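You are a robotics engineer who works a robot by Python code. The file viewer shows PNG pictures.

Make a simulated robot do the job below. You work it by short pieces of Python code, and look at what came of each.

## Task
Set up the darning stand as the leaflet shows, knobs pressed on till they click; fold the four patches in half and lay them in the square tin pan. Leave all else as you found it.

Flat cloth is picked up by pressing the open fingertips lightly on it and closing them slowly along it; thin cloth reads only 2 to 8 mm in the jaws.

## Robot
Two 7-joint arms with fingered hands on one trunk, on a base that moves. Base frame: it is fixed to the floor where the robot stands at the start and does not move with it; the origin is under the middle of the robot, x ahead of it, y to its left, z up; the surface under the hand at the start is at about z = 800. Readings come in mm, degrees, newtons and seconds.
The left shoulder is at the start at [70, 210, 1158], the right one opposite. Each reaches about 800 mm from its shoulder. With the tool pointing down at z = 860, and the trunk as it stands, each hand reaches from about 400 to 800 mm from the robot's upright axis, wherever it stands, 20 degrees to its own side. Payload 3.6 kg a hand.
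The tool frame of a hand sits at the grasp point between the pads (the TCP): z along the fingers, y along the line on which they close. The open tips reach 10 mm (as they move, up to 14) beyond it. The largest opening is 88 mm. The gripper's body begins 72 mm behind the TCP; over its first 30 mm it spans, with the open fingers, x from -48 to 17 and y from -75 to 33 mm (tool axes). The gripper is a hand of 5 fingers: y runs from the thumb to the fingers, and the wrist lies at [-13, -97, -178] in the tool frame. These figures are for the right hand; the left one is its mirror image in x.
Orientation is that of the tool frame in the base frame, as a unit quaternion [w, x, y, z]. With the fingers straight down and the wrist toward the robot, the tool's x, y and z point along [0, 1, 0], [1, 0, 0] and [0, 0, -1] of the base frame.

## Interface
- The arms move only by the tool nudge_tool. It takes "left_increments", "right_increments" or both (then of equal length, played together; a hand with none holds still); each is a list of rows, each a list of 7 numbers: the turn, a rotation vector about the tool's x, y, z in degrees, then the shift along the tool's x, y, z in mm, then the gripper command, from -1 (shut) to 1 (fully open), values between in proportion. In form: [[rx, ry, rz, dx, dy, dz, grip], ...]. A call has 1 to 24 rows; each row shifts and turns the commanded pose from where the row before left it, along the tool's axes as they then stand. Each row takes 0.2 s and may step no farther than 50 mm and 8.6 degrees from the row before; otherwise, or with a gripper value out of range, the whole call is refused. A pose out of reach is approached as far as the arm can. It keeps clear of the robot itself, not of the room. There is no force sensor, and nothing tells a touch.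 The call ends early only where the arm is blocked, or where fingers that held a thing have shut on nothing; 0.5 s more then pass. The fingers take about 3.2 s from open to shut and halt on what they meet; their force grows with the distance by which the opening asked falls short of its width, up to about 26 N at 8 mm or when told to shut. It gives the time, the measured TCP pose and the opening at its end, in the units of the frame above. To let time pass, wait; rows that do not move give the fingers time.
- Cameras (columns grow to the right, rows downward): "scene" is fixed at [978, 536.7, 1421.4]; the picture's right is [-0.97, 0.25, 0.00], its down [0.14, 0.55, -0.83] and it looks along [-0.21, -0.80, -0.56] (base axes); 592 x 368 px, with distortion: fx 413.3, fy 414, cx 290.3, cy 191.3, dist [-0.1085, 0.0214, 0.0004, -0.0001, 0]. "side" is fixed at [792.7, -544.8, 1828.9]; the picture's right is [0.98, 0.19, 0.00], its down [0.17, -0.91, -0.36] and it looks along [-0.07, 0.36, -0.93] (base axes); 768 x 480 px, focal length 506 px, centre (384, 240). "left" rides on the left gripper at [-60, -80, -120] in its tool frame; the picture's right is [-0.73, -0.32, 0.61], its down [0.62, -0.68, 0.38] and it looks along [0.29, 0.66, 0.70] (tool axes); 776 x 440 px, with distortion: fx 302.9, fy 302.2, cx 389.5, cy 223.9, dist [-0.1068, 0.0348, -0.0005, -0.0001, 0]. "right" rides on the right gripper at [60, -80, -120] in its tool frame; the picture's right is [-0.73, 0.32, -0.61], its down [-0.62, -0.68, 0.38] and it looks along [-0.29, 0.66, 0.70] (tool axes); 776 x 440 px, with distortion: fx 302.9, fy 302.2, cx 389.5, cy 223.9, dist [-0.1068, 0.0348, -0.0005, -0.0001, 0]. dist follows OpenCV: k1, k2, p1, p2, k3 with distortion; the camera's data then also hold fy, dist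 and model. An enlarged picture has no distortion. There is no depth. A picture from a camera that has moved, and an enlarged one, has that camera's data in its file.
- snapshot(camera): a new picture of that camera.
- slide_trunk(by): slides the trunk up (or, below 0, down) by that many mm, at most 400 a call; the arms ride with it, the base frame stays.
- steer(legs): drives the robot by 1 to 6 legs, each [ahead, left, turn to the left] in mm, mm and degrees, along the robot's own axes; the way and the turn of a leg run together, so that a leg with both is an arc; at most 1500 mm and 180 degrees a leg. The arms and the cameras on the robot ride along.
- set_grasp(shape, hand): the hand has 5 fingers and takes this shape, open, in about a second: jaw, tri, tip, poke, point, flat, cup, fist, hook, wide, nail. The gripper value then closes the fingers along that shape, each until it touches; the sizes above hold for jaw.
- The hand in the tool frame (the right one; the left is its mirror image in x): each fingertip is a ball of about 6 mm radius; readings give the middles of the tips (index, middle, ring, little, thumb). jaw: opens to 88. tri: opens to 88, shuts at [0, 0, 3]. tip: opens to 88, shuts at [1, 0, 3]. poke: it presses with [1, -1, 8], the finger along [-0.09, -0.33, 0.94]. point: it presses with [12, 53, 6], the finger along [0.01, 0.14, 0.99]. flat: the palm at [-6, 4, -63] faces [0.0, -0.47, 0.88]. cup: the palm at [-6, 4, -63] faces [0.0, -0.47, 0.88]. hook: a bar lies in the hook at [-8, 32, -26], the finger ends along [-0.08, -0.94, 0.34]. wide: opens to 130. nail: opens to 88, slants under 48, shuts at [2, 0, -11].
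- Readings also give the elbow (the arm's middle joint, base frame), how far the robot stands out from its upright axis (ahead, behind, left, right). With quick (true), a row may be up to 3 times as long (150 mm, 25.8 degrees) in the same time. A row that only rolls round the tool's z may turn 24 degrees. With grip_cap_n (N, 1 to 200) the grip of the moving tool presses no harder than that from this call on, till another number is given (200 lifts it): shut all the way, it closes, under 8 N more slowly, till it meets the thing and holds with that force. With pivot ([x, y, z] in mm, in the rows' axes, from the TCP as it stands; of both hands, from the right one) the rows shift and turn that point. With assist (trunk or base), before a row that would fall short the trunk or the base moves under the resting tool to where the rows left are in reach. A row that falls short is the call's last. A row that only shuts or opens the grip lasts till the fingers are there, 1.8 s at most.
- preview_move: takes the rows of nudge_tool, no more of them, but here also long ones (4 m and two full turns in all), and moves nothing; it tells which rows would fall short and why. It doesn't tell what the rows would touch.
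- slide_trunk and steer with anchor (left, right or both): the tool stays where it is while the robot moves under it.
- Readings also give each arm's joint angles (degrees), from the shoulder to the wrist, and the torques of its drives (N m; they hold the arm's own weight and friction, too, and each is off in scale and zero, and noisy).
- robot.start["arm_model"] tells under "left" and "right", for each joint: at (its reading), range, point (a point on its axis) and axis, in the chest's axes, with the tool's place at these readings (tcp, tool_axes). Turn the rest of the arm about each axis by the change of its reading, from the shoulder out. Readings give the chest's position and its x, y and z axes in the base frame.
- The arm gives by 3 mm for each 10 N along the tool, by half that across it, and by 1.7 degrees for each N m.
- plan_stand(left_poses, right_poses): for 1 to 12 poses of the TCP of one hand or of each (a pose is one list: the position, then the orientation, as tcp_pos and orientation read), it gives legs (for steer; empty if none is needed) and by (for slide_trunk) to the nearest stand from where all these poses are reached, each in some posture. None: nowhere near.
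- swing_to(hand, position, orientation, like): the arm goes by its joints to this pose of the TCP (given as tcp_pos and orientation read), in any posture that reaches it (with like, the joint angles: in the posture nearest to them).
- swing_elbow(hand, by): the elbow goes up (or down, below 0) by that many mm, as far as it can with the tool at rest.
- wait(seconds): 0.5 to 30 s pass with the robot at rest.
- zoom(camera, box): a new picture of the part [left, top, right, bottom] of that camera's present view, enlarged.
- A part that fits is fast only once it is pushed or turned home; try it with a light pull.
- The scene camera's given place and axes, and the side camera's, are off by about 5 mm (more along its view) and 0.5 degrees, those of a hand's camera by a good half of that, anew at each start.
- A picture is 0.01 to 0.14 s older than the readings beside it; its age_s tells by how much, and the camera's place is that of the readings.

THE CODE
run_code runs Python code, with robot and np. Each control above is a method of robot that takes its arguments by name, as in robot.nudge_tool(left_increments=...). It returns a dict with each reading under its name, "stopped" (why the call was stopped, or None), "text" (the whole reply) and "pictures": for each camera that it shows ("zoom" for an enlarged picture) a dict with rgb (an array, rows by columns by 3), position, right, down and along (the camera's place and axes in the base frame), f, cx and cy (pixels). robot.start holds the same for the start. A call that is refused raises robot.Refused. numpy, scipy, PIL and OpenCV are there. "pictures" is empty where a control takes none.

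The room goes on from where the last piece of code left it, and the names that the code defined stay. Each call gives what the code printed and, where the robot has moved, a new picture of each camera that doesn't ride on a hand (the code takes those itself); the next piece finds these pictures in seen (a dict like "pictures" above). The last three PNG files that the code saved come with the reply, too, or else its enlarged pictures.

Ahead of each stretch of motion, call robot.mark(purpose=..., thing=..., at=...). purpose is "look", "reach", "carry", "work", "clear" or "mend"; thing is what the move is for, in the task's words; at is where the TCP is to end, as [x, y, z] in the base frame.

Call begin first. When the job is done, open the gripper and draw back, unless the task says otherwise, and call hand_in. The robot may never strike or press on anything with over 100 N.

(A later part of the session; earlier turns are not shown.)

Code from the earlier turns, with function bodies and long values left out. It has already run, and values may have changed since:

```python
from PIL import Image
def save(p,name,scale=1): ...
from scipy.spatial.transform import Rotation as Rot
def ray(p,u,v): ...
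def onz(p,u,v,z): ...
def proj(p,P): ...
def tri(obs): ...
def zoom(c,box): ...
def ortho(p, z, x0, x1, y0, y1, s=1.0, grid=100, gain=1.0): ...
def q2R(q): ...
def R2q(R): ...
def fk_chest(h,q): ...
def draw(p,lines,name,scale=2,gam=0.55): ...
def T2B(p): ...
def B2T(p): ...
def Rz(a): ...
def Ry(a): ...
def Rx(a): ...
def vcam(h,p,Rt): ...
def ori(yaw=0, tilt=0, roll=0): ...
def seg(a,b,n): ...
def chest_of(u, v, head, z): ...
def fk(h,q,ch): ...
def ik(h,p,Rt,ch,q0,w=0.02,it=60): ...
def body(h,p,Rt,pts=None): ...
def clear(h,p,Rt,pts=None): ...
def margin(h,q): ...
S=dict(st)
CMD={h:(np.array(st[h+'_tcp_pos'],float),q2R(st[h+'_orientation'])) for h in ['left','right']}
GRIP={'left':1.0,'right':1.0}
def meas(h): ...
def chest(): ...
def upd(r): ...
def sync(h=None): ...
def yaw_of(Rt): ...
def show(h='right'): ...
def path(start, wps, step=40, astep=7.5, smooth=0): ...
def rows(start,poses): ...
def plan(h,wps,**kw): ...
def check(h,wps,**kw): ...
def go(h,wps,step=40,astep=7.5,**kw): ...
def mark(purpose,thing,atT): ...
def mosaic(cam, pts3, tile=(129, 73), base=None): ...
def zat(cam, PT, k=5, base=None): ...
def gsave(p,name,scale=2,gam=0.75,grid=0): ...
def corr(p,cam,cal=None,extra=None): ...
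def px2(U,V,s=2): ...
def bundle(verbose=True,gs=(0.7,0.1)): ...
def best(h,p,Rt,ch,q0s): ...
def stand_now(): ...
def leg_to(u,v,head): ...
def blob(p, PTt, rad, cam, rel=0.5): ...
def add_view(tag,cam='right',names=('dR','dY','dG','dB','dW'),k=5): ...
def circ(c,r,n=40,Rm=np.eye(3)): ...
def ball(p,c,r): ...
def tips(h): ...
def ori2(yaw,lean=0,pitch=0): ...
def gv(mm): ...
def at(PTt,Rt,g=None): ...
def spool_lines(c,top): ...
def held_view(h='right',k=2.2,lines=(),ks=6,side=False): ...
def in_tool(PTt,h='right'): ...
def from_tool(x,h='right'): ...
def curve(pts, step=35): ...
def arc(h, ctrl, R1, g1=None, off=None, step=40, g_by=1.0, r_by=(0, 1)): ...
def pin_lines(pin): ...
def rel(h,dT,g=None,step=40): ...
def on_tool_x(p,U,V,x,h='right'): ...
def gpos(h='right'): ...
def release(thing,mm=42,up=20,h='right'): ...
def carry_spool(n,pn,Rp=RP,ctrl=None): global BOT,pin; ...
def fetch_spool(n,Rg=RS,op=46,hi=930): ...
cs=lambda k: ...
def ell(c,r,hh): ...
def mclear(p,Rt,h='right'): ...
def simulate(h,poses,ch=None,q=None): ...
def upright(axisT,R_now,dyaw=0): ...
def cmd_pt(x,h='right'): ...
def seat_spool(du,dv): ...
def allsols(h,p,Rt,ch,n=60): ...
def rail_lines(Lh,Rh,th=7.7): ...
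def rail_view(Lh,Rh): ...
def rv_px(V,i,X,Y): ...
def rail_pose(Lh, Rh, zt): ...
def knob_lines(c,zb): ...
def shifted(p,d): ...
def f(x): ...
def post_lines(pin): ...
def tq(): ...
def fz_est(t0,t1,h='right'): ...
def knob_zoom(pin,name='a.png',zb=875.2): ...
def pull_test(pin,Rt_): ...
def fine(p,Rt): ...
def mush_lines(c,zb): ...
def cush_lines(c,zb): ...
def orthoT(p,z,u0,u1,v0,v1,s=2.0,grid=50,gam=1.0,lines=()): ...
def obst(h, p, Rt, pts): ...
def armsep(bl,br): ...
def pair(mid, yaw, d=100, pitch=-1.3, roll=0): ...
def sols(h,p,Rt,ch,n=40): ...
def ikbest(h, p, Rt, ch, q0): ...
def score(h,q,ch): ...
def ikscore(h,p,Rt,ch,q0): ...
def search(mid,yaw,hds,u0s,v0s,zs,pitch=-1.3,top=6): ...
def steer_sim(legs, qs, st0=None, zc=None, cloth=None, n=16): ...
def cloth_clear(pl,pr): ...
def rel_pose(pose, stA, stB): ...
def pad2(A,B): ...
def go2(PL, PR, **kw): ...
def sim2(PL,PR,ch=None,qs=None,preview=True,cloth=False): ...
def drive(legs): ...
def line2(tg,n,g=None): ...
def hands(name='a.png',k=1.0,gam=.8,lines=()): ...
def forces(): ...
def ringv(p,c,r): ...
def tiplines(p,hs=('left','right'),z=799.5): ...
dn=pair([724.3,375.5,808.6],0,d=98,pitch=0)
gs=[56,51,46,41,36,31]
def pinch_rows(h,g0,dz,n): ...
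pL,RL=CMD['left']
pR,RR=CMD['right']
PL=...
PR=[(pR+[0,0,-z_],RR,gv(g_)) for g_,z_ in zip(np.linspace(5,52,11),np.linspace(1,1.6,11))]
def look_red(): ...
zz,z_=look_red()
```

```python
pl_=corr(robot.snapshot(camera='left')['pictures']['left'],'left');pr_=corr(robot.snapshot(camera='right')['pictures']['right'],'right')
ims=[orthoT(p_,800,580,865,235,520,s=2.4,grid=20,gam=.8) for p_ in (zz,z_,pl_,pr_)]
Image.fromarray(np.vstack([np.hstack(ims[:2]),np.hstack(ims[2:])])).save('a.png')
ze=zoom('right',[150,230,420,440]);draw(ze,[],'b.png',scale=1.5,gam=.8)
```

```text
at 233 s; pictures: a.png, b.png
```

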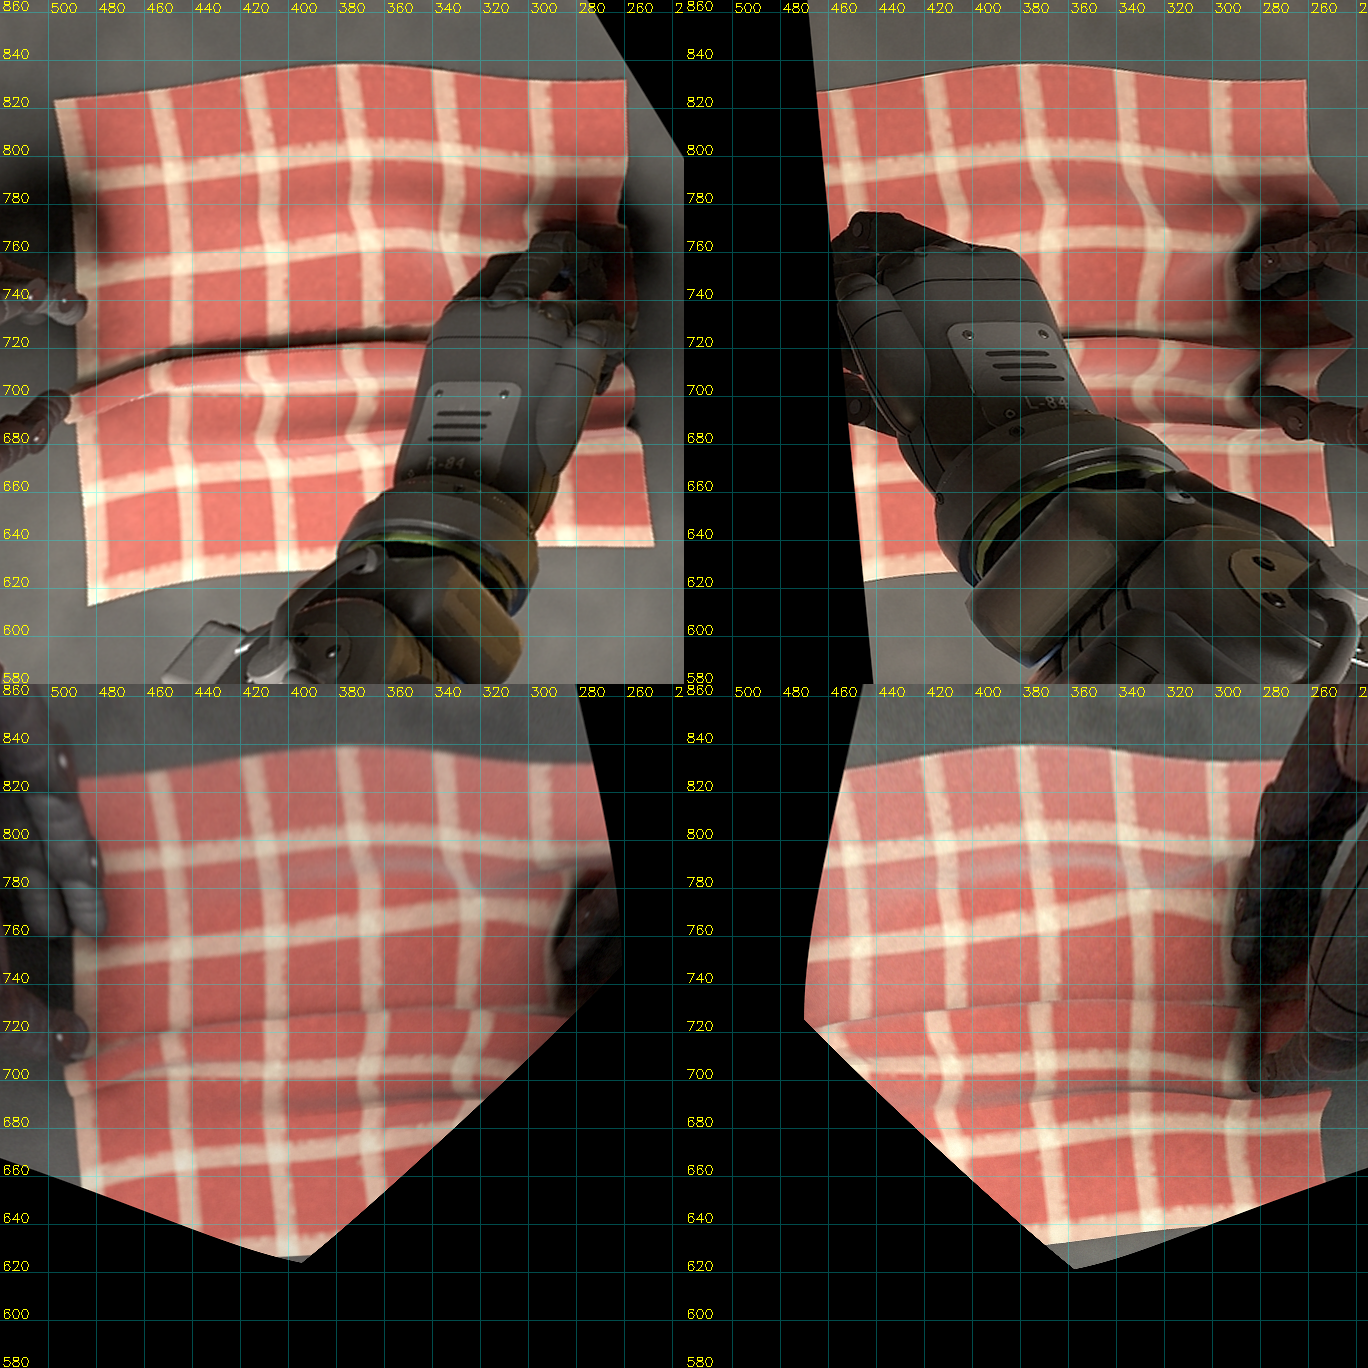

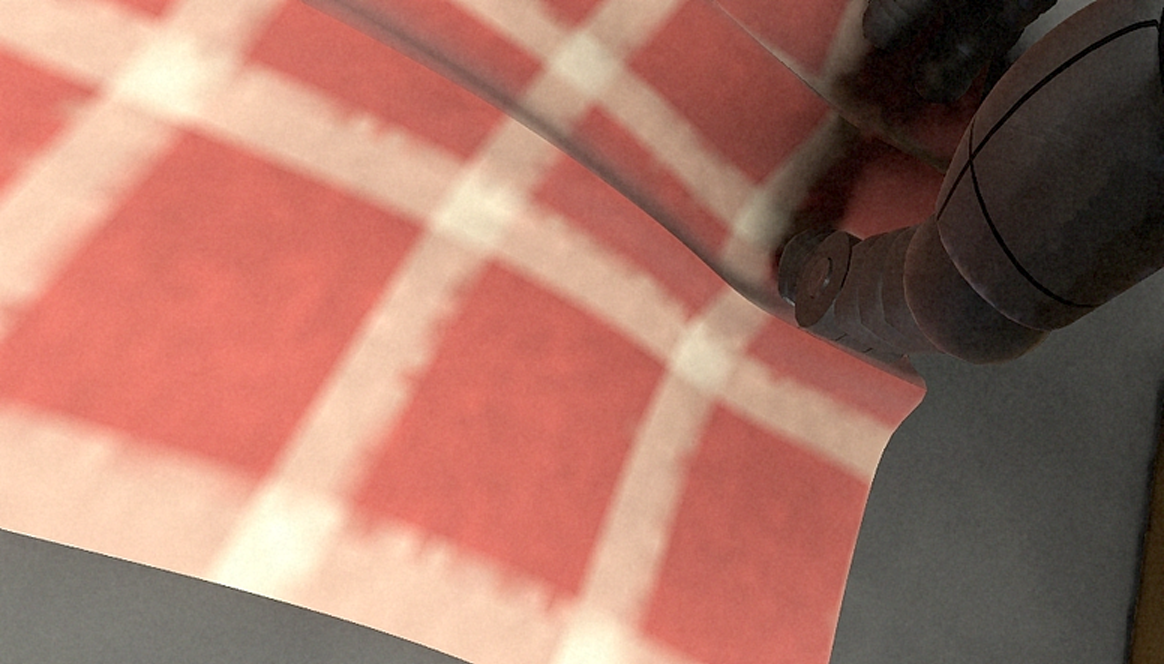

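```python
sync();GRIP['right']=gv(42)
R00=ori2(0,0,0)
def seq(h,pts):
    # pts: (table pos, gap, rows)
    out=[];p0,Ra=CMD[h];g0=GRIP[h]
    for P_,g_,n,*rr in pts:
        p1=T2B(P_);Rb=rr[0] if rr else R00;g1=gv(g_) if g_>0 else -1;rv=Rot.from_matrix(Ra.T@Rb).as_rotvec()
        for i in range(1,n+1): out.append((p0+(p1-p0)*i/n,Ra@Rot.from_rotvec(rv*i/n).as_matrix(),g0+(g1-g0)*i/n))
        p0,Ra,g0=p1,Rb,g1
    return out
PR=seq('right',[([725,278,822],42,1),([718,278,836],38,1),([695,281,840],28,2),([668,284,832],17,2),([659,285,820],14,1),([658,285,812],14,1),([658,285,808.6],14,1),([606,285,808.6],14,8)])
PL=seq('left',[([720,472,839],26,1),([710,469,840],24,1),([685,463,840],20,2),([652,457,832],16,2),([644,455,820],14,1),([643,455,812],14,1),([643,455,808.6],14,1),([606,455,808.6],14,8)])
_=sim2(PL,PR)
```

```text
17 rows err 0.0 sep -6 cloth 
   left margin,easel,wall,stand [  15.  183. 1213.  167.] q [  70.   34. -124.  110.   12.  -66.  114.] elbow [ 503.  703. 1160.]
   right margin,easel,wall,stand [ 15. -17. 830.  27.] q [  73.   21. -127.  104.   18.  -66.  117.] elbow [ 508.   42. 1166.]
every row is in reach
left fingertips at the last pose, as now bent (base frame): [[744.0, 197.0, 805.0], [749.0, 210.0, 805.0], [730.0, 232.0, 854.0], [733.0, 240.0, 860.0], [710.0, 217.0, 805.0]]
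right fingertips at the last pose, as now bent (base frame): [[694.0, 48.0, 803.0], [686.0, 35.0, 804.0], [654.0, 33.0, 858.0], [651.0, 24.0, 863.0], [643.0, 60.0, 804.0]]
at 233 s; pictures: scene, side
```

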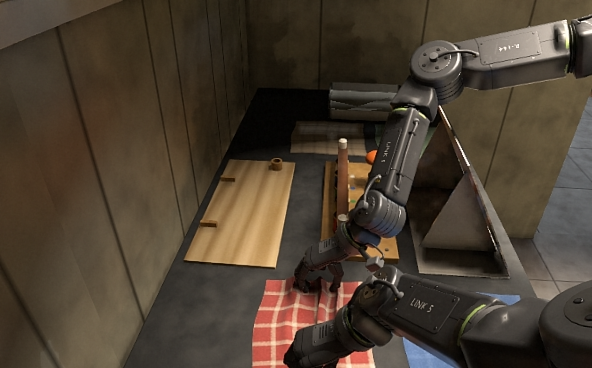

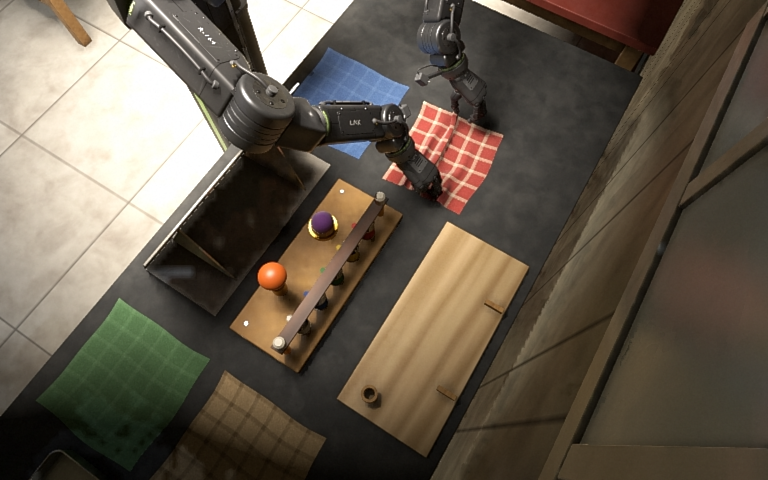

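```python
PR=seq('right',[([725,278,822],42,1),([733,279,834],38,1),([765,284,838],28,2),([800,288,832],17,2),([813,290,820],14,1),([814,290,812],14,1),([814,290,808.6],14,1),([864,290,808.6],14,8)])
PL=seq('left',[([728,472,839],26,1),([738,470,840],24,1),([765,467,840],20,2),([797,464,832],16,2),([808,464,820],14,1),([809,464,812],14,1),([809,464,808.6],14,1),([859,464,808.6],14,8)])
_=sim2(PL,PR)
```

```text
17 rows err 0.242 sep -2 cloth 
   left margin,easel,wall,stand [  25.  252. 1222.  176.] q [  70.    9. -120.   34.   66.  -27.   60.] elbow [ 536.  569. 1147.]
   right margin,easel,wall,stand [  1.  -8. 854.  27.] q [  60.  -13. -126.    3.  101.  -28.   28.] elbow [ 484.  220. 1107.]
right hand would fall short: row 15, 16, 17 (row 15: the arm is stretched; short by 8.0 mm and 0.0 degrees; the last pose is in reach with the trunk moved by -50.0 mm; with assist the robot looks for a place from which the rows are in reach)
left fingertips at the last pose, as now bent (base frame): [[983.0, 115.0, 806.0], [988.0, 129.0, 806.0], [970.0, 151.0, 855.0], [972.0, 159.0, 861.0], [949.
at 233 s; pictures: scene, side
```

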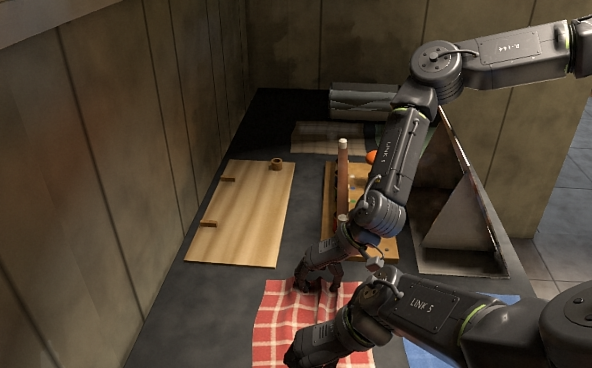

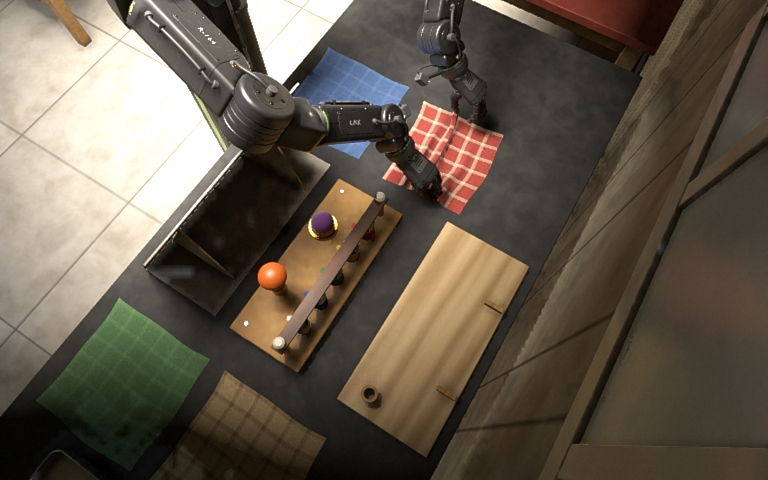

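```python
for e_ in (825,835):
    PR=seq('right',[([725,278,822],42,1),([731,279,834],38,1),([757,283,838],26,2),([780,286,830],16,1),([788,287,819],14,1),([789,287,812],14,1),([789,287,808.6],14,1),([e_,287,808.6],14,8)])
    PL=seq('left',[([728,472,839],26,1),([736,470,840],24,1),([760,467,838],20,2),([782,464,830],16,1),([788,463,819],14,1),([789,463,812],14,1),([789,463,808.6],14,1),([e_,463,808.6],14,8)])
    _=sim2(PL,PR)
```

```text
16 rows err 0.0 sep 0 cloth 
   left margin,easel,wall,stand [  25.  252. 1221.  175.] q [  73.   16. -122.   54.   48.  -32.   81.] elbow [ 539.  608. 1166.]
   right margin,easel,wall,stand [ 22.  44. 854.  27.] q [  70.    0. -123.   38.   59.  -31.   71.] elbow [ 519.  152. 1150.]
every row is in reach
left fingertips at the last pose, as now bent (base frame): [[951.0, 127.0, 806.0], [956.0, 140.0, 806.0], [938.0, 162.0, 855.0], [940.0, 170.0, 861.0], [917.0, 147.0, 806.0]]
right fingertips at the last pose, as now bent (base frame): [[900.0, -28.0, 804.0], [892.0, -41.0, 805.0], [860.0, -42.0, 859.0], [856.0, -52.0, 864.0], [849.0, -16.0, 805.0]]
16 rows err 0.0 sep 0 cloth 
   left margin,easel,wall,stand [  25.  252. 1221.  175.] q [  73.   14. -122.   49.   53.  -30.   77.] elbow [ 539.  599. 1162.]
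   right margin,easel,wall,stand [ 20.  34. 854.  27.] q [  68.   -3. -121.   30.   65.  -30.   63.] elbow [ 514.  168. 1142.]
every row is in reach
left fingertips at the last pose, as now bent (base frame): [[960.0, 123.0, 806.0], [965.0, 136.0, 806.0], [947.0, 158.0, 855.0], [949.0, 167.0, 861.0], [927.0, 143.0, 806.0]]
right fingertips at the last pose, as now bent (base frame): [[909.0, -31.0, 804.0], [901.0, -44.0, 805.0], [869.0, -46.0, 859.0], [865.0, -55.0, 864.0], [858.0, -19.0, 805.0]]
at 233 s; pictures: scene, side
```

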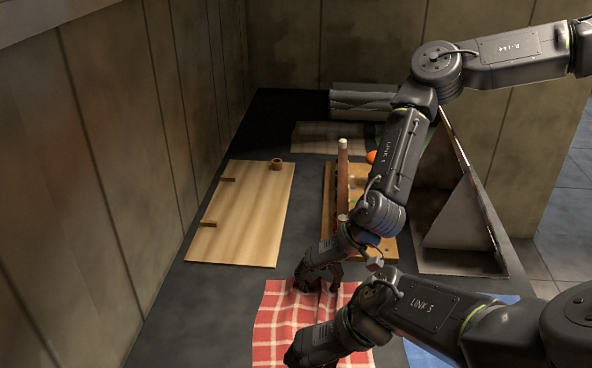

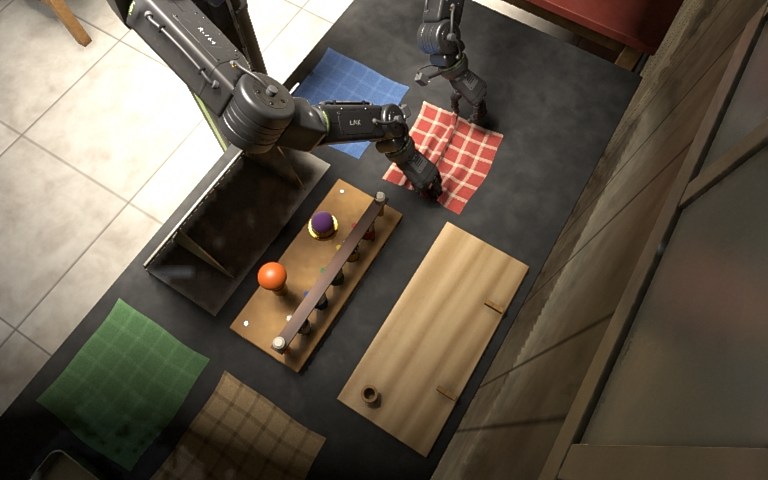

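```python
mark('mend','red patch',[835,287,808.6])
go2(PL,PR)
zz,z_=look_red()
Image.fromarray(np.hstack([orthoT(p_,800,590,900,235,520,s=2.6,grid=20,gam=.8) for p_ in (zz,z_)])).save('c.png')
```

```text
left t 237.3 tcpT [834.4 463.1 809.7] err [-0.6  0.1  1.1] rot [ 0.  -0.2  0.1] gap 14.8 q [  73.   15. -123.   51.   52.  -30.   79.] elbT [ 539.2  599.6 1166. ]
right t 237.3 tcpT [835.2 287.  809.7] err [ 0.2 -0.   1.1] rot [ 0.  -0.2 -0.1] gap 14.0 q [  67.   -1. -112.   32.   57.  -32.   62.] elbT [ 511.9  159.1 1136. ]
at 238 s; pictures: scene, side, a.png, b.png, c.png
```

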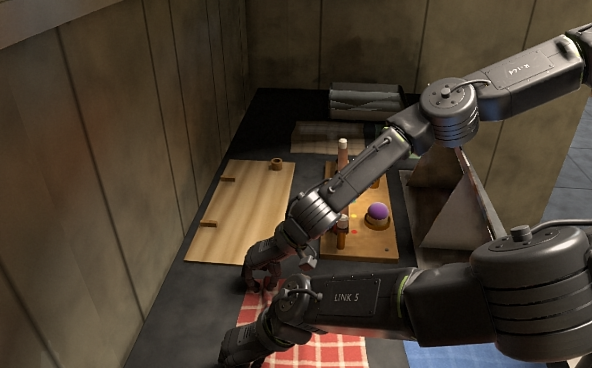

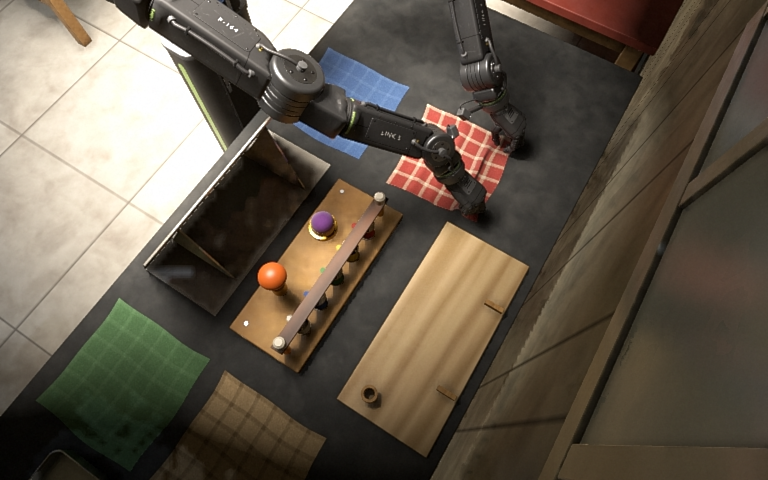

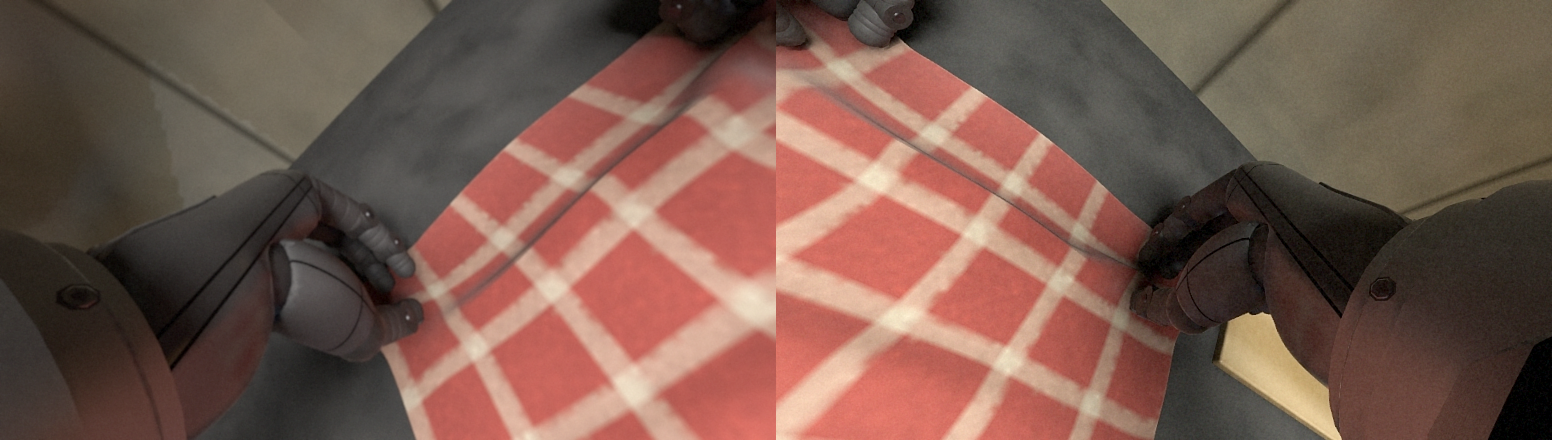

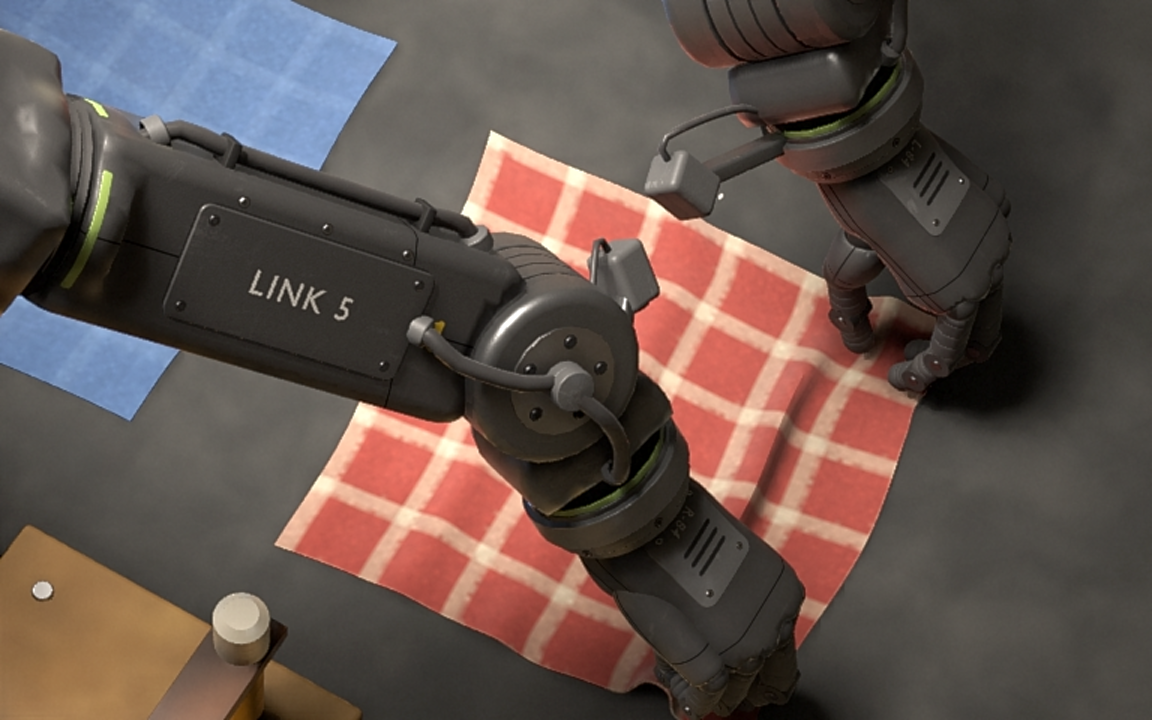

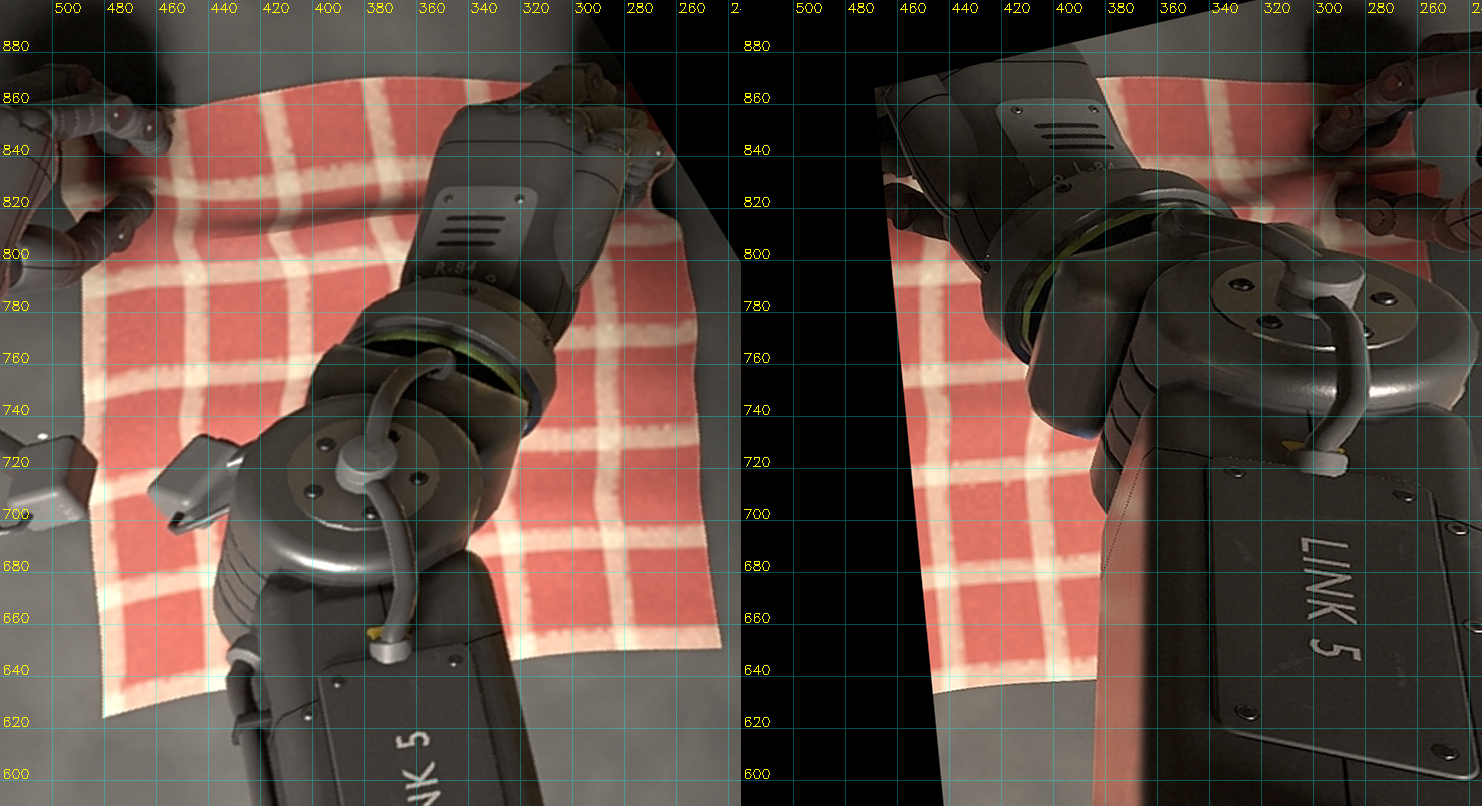

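```python
R5=ori2(5,0,0);tg=pair([759.5,370,808.6],5,d=85,pitch=0)
def hop(h,tp,Rb,g_):
    a_=B2T(CMD[h][0]);b_=B2T(tp);m_=lambda t,z_:[*(a_[:2]*(1-t)+b_[:2]*t),z_]
    return seq(h,[(m_(0,820),18,1,R00),(m_(.15,832),24,1,R00),(m_(.5,836),32,1,ori2(2.5,0,0)),(m_(.87,830),g_,1,Rb),(m_(1,820),g_,1,Rb),(m_(1,813),g_,1,Rb),(b_,g_,1,Rb)])
PL,PR=hop('left',*tg['left'],38),hop('right',*tg['right'],38)
_=sim2(PL,PR,preview=False)
mark('reach','red patch',B2T(tg['right'][0]))
go2(PL,PR)
print(S['left_fingertips'],S['right_fingertips'])
hands('a.png',k=1.6)
zz=corr(zat('side',[755,370,820],3.5),'side');draw(zz,[],'b.png',scale=1.5,gam=.9)
z_=corr(zoom('scene',[225,260,375,368]),'scene');draw(z_,[],'c.png',scale=2,gam=.7)
```

```text
7 rows err 0.0 sep -6 cloth 
   left margin,easel,wall,stand [  24.  259. 1206.  160.] q [  75.   23. -123.   78.   32.  -47.  104.] elbow [ 533.  644. 1178.]
   right margin,easel,wall,stand [ 23.  36. 869.  28.] q [  71.   13. -117.   65.   37.  -39.   85.] elbow [ 516.   86. 1159.]
left t 240.0 tcpT [752.3 454.7 810.2] err [ 0.2 -0.   1.6] rot [ 0.  -0.2 -0. ] gap 37.8 q [  74.   24. -121.   79.   31.  -48.  103.] elbT [ 531.5  648.  1177. ]
right t 240.0 tcpT [767.1 284.1 810.2] err [ 0.2 -1.2  1.6] rot [-0.3 -0.1 -0.2] gap 38.2 q [  70.   14. -115.   66.   36.  -41.   84.] elbT [ 514.2   79.8 1155. ]
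[[-6.9, 24.7, 3.1], [7.3, 25.2, 3.1], [21.5, -6.5, -47.2], [30.9, -7.3, -51.5], [-0.6, -24.2, 1.1]] [[7.7, 25.0, 2.6], [-7.6, 25.1, 2.8], [-21.3, -5.3, -46.3], [-31.4, -6.7, -52.3], [-1.3, -24.9, 1.8]]
at 240 s; pictures: scene, side, a.png, b.png, c.png
```

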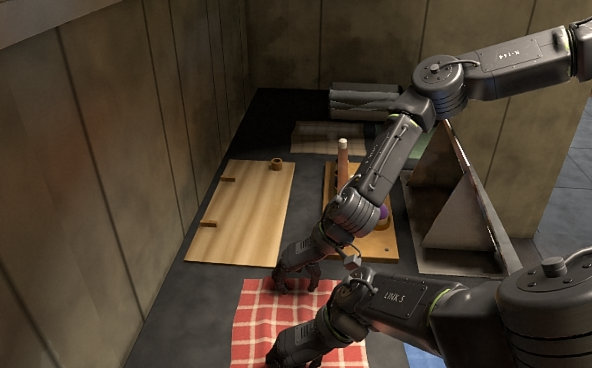

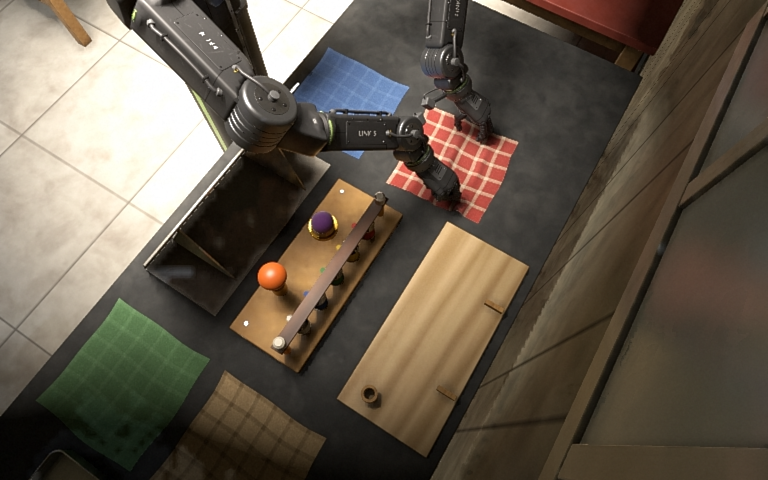

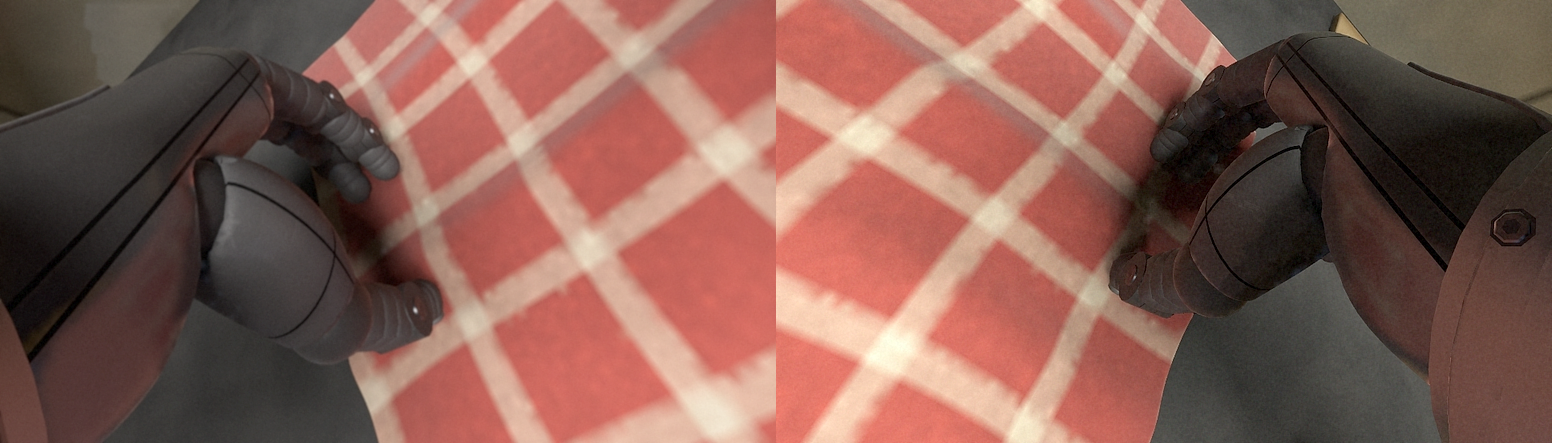

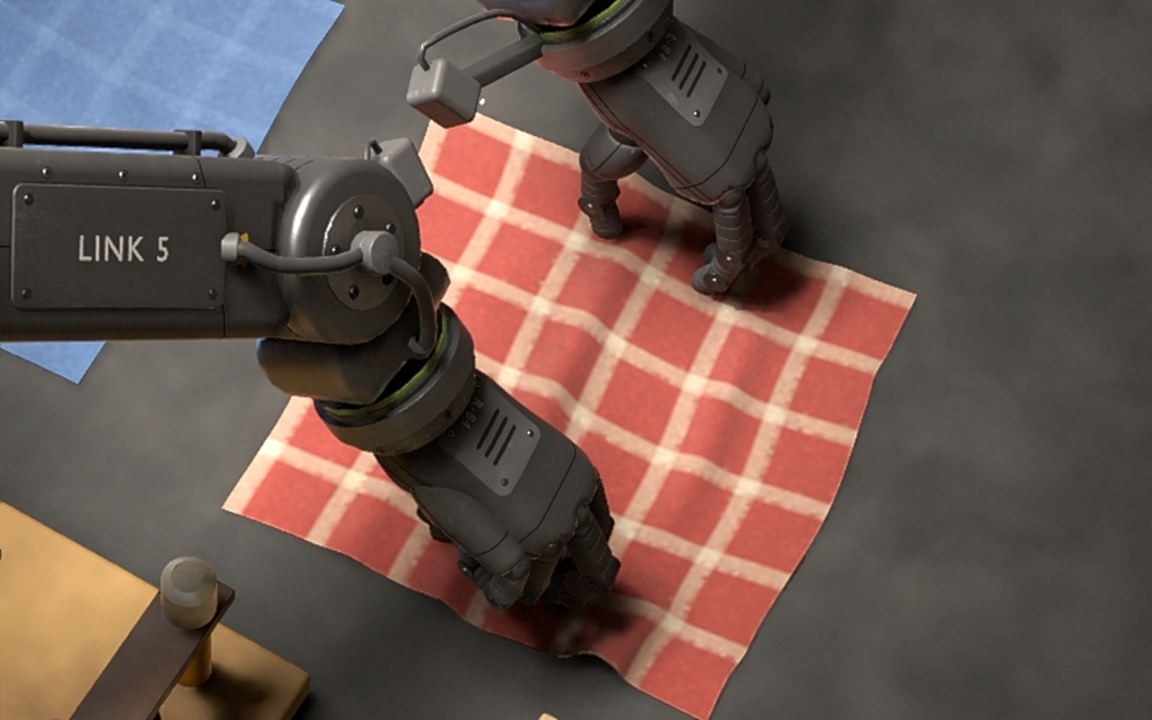

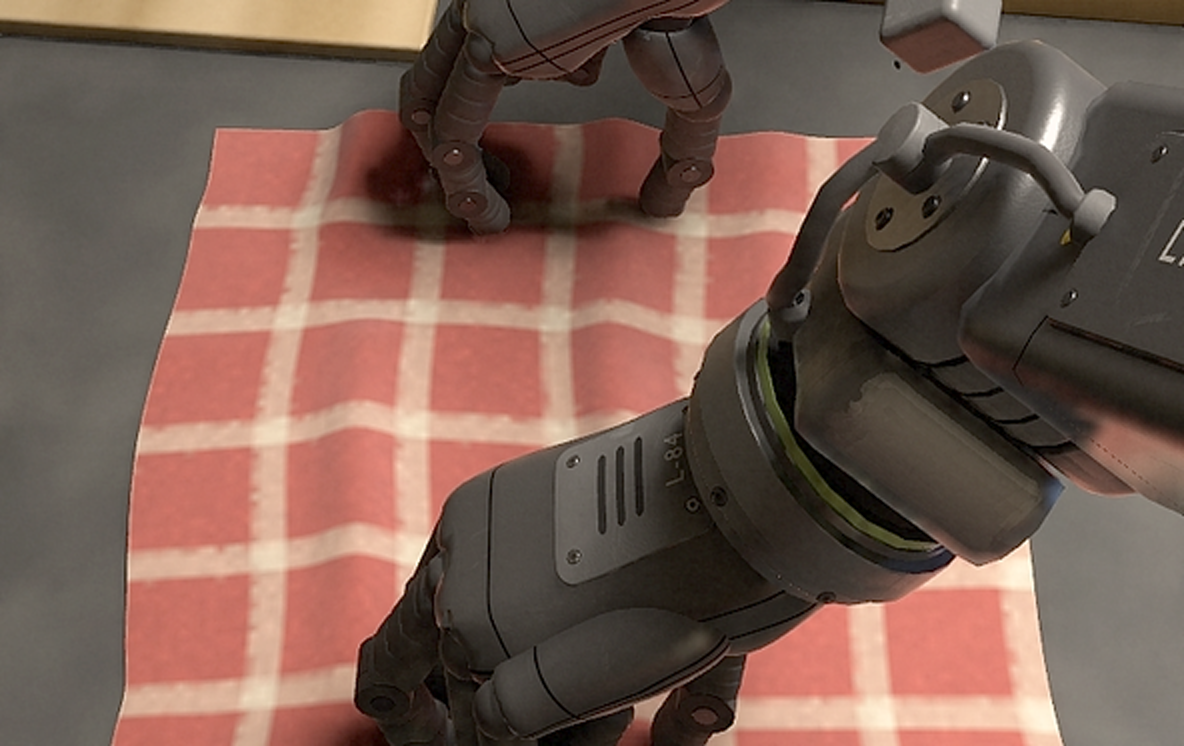

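```python
mark('work','red patch',B2T(tg['right'][0]))
def ramp(h,g1,n,dz=0.12):
    p0,Ra=CMD[h];g0=GRIP[h];g1=gv(g1)
    return [(p0+np.array([0,0,dz*(i%2)]),Ra,g0+(g1-g0)*i/n) for i in range(1,n+1)]
go2(ramp('left',20,6),ramp('right',20,6),grip_cap_n=8)
def look_red(c=(755,370,820)):
    print(S['left_fingertips'],S['right_fingertips'])
    hands('a.png',k=1.6)
    zz=corr(zat('side',c,3.5),'side');draw(zz,[],'b.png',scale=1.5,gam=.9)
    z_=corr(zoom('scene',[225,260,375,368]),'scene');draw(z_,[],'c.png',scale=2,gam=.7);return zz,z_
zz,z_=look_red()
```

```text
left t 242.3 tcpT [752.6 454.5 809.3] err [ 0.5 -0.2  0.7] rot [ 0.  -0.2 -0. ] gap 17.6 q [  74.   24. -121.   79.   31.  -48.  103.] elbT [ 531.5  648.  1176. ]
right t 242.3 tcpT [769.5 284.1 810.8] err [ 2.6 -1.3  2.2] rot [-0.2 -0.7 -0.2] gap 18.7 q [  70.   14. -114.   66.   34.  -41.   85.] elbT [ 513.6   78.5 1155. ]
[[-7.3, 16.7, 1.7], [6.8, 11.2, 1.6], [20.9, -5.6, -51.1], [29.6, -5.6, -55.5], [-1.2, -5.8, 0.4]] [[7.2, 19.7, 3.8], [-8.1, 14.3, 2.5], [-21.2, -5.2, -51.6], [-30.2, -6.5, -56.1], [0.5, -12.1, 2.2]]
at 243 s; pictures: scene, side, a.png, b.png, c.png
```

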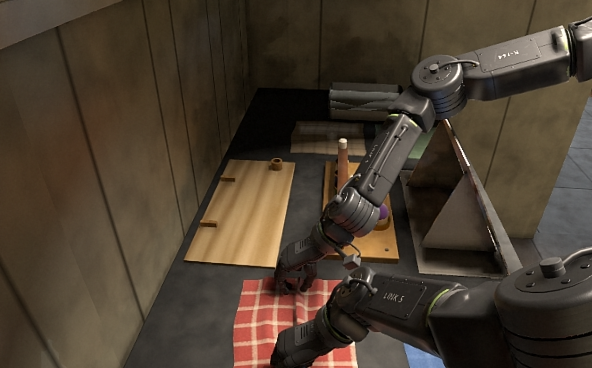

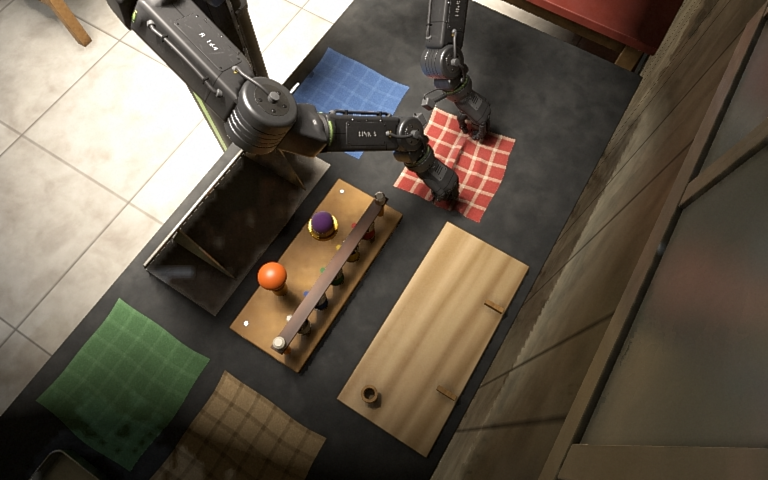

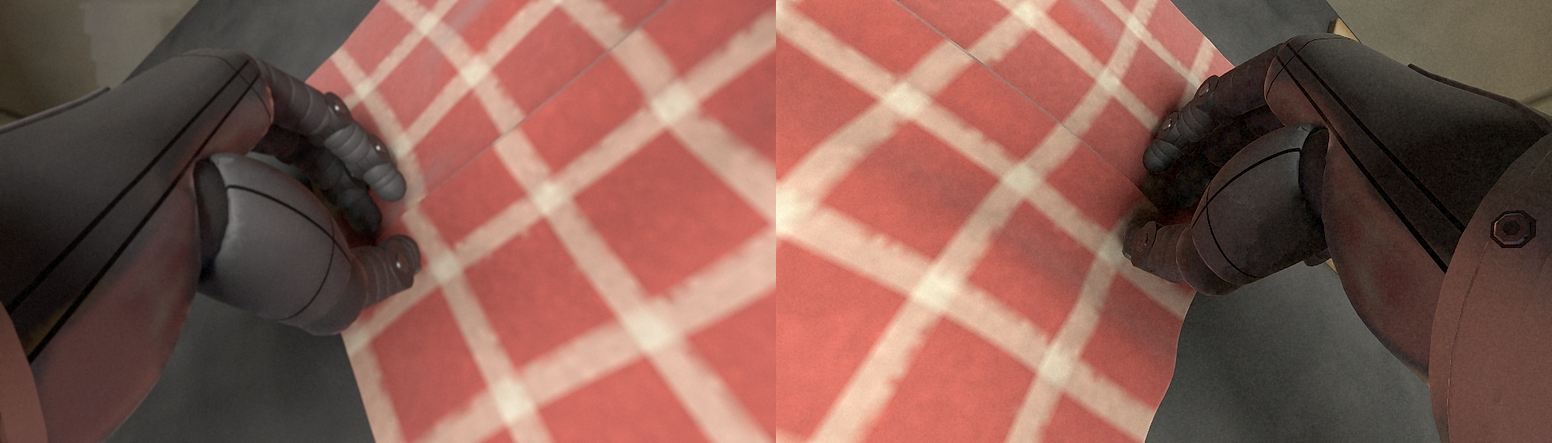

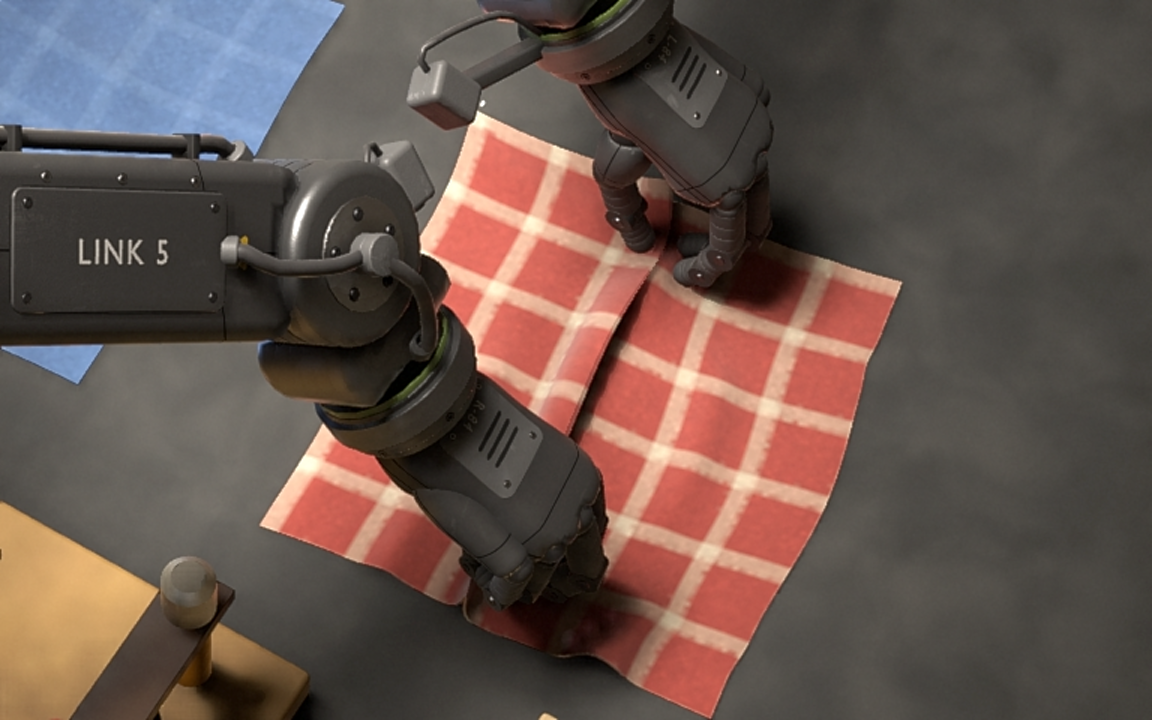

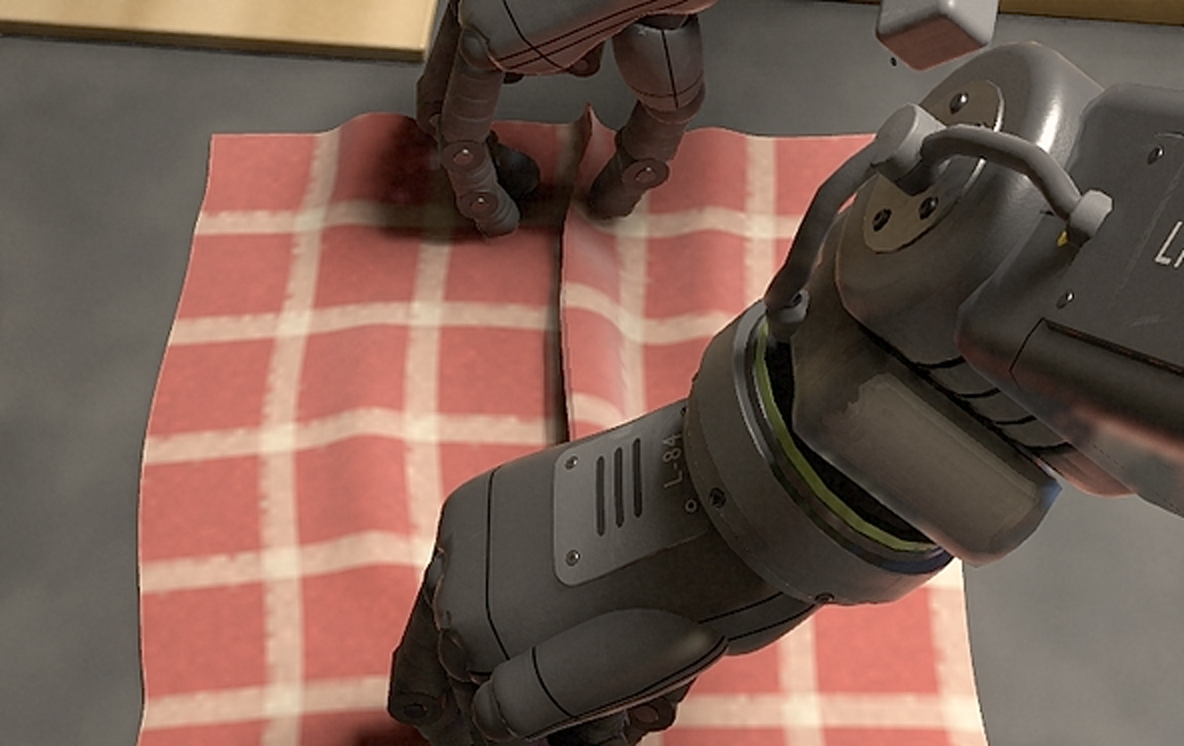

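```python
PL=ramp('left',0,6);PR=ramp('right',0,6);PL.append(PL[-1]);PR.append(PR[-1])
r=go2(PL,PR,grip_cap_n=8)
zz,z_=look_red()
```

```text
left t 244.9 tcpT [752.3 454.8 809.6] err [0.2 0.1 1. ] rot [ 0.  0. -0.] gap 8.3 q [  74.   24. -121.   79.   31.  -48.  103.] elbT [ 531.5  648.  1177. ]
right t 244.9 tcpT [768.5 285.3 809.9] err [ 1.6 -0.   1.3] rot [-0.1 -0.4  0.1] gap 9.0 q [  70.   14. -114.   66.   35.  -41.   84.] elbT [ 514.2   79.8 1155. ]
[[-7.4, 11.3, 3.3], [8.0, 8.1, 2.8], [21.3, -3.4, -55.3], [31.4, -4.0, -58.8], [-1.4, -2.8, 1.1]] [[7.1, 9.9, 3.1], [-6.5, 7.5, 1.2], [-21.5, -3.9, -54.7], [-31.6, -5.0, -58.6], [0.9, 0.0, -1.1]]
at 245 s; pictures: scene, side, a.png, b.png, c.png
```

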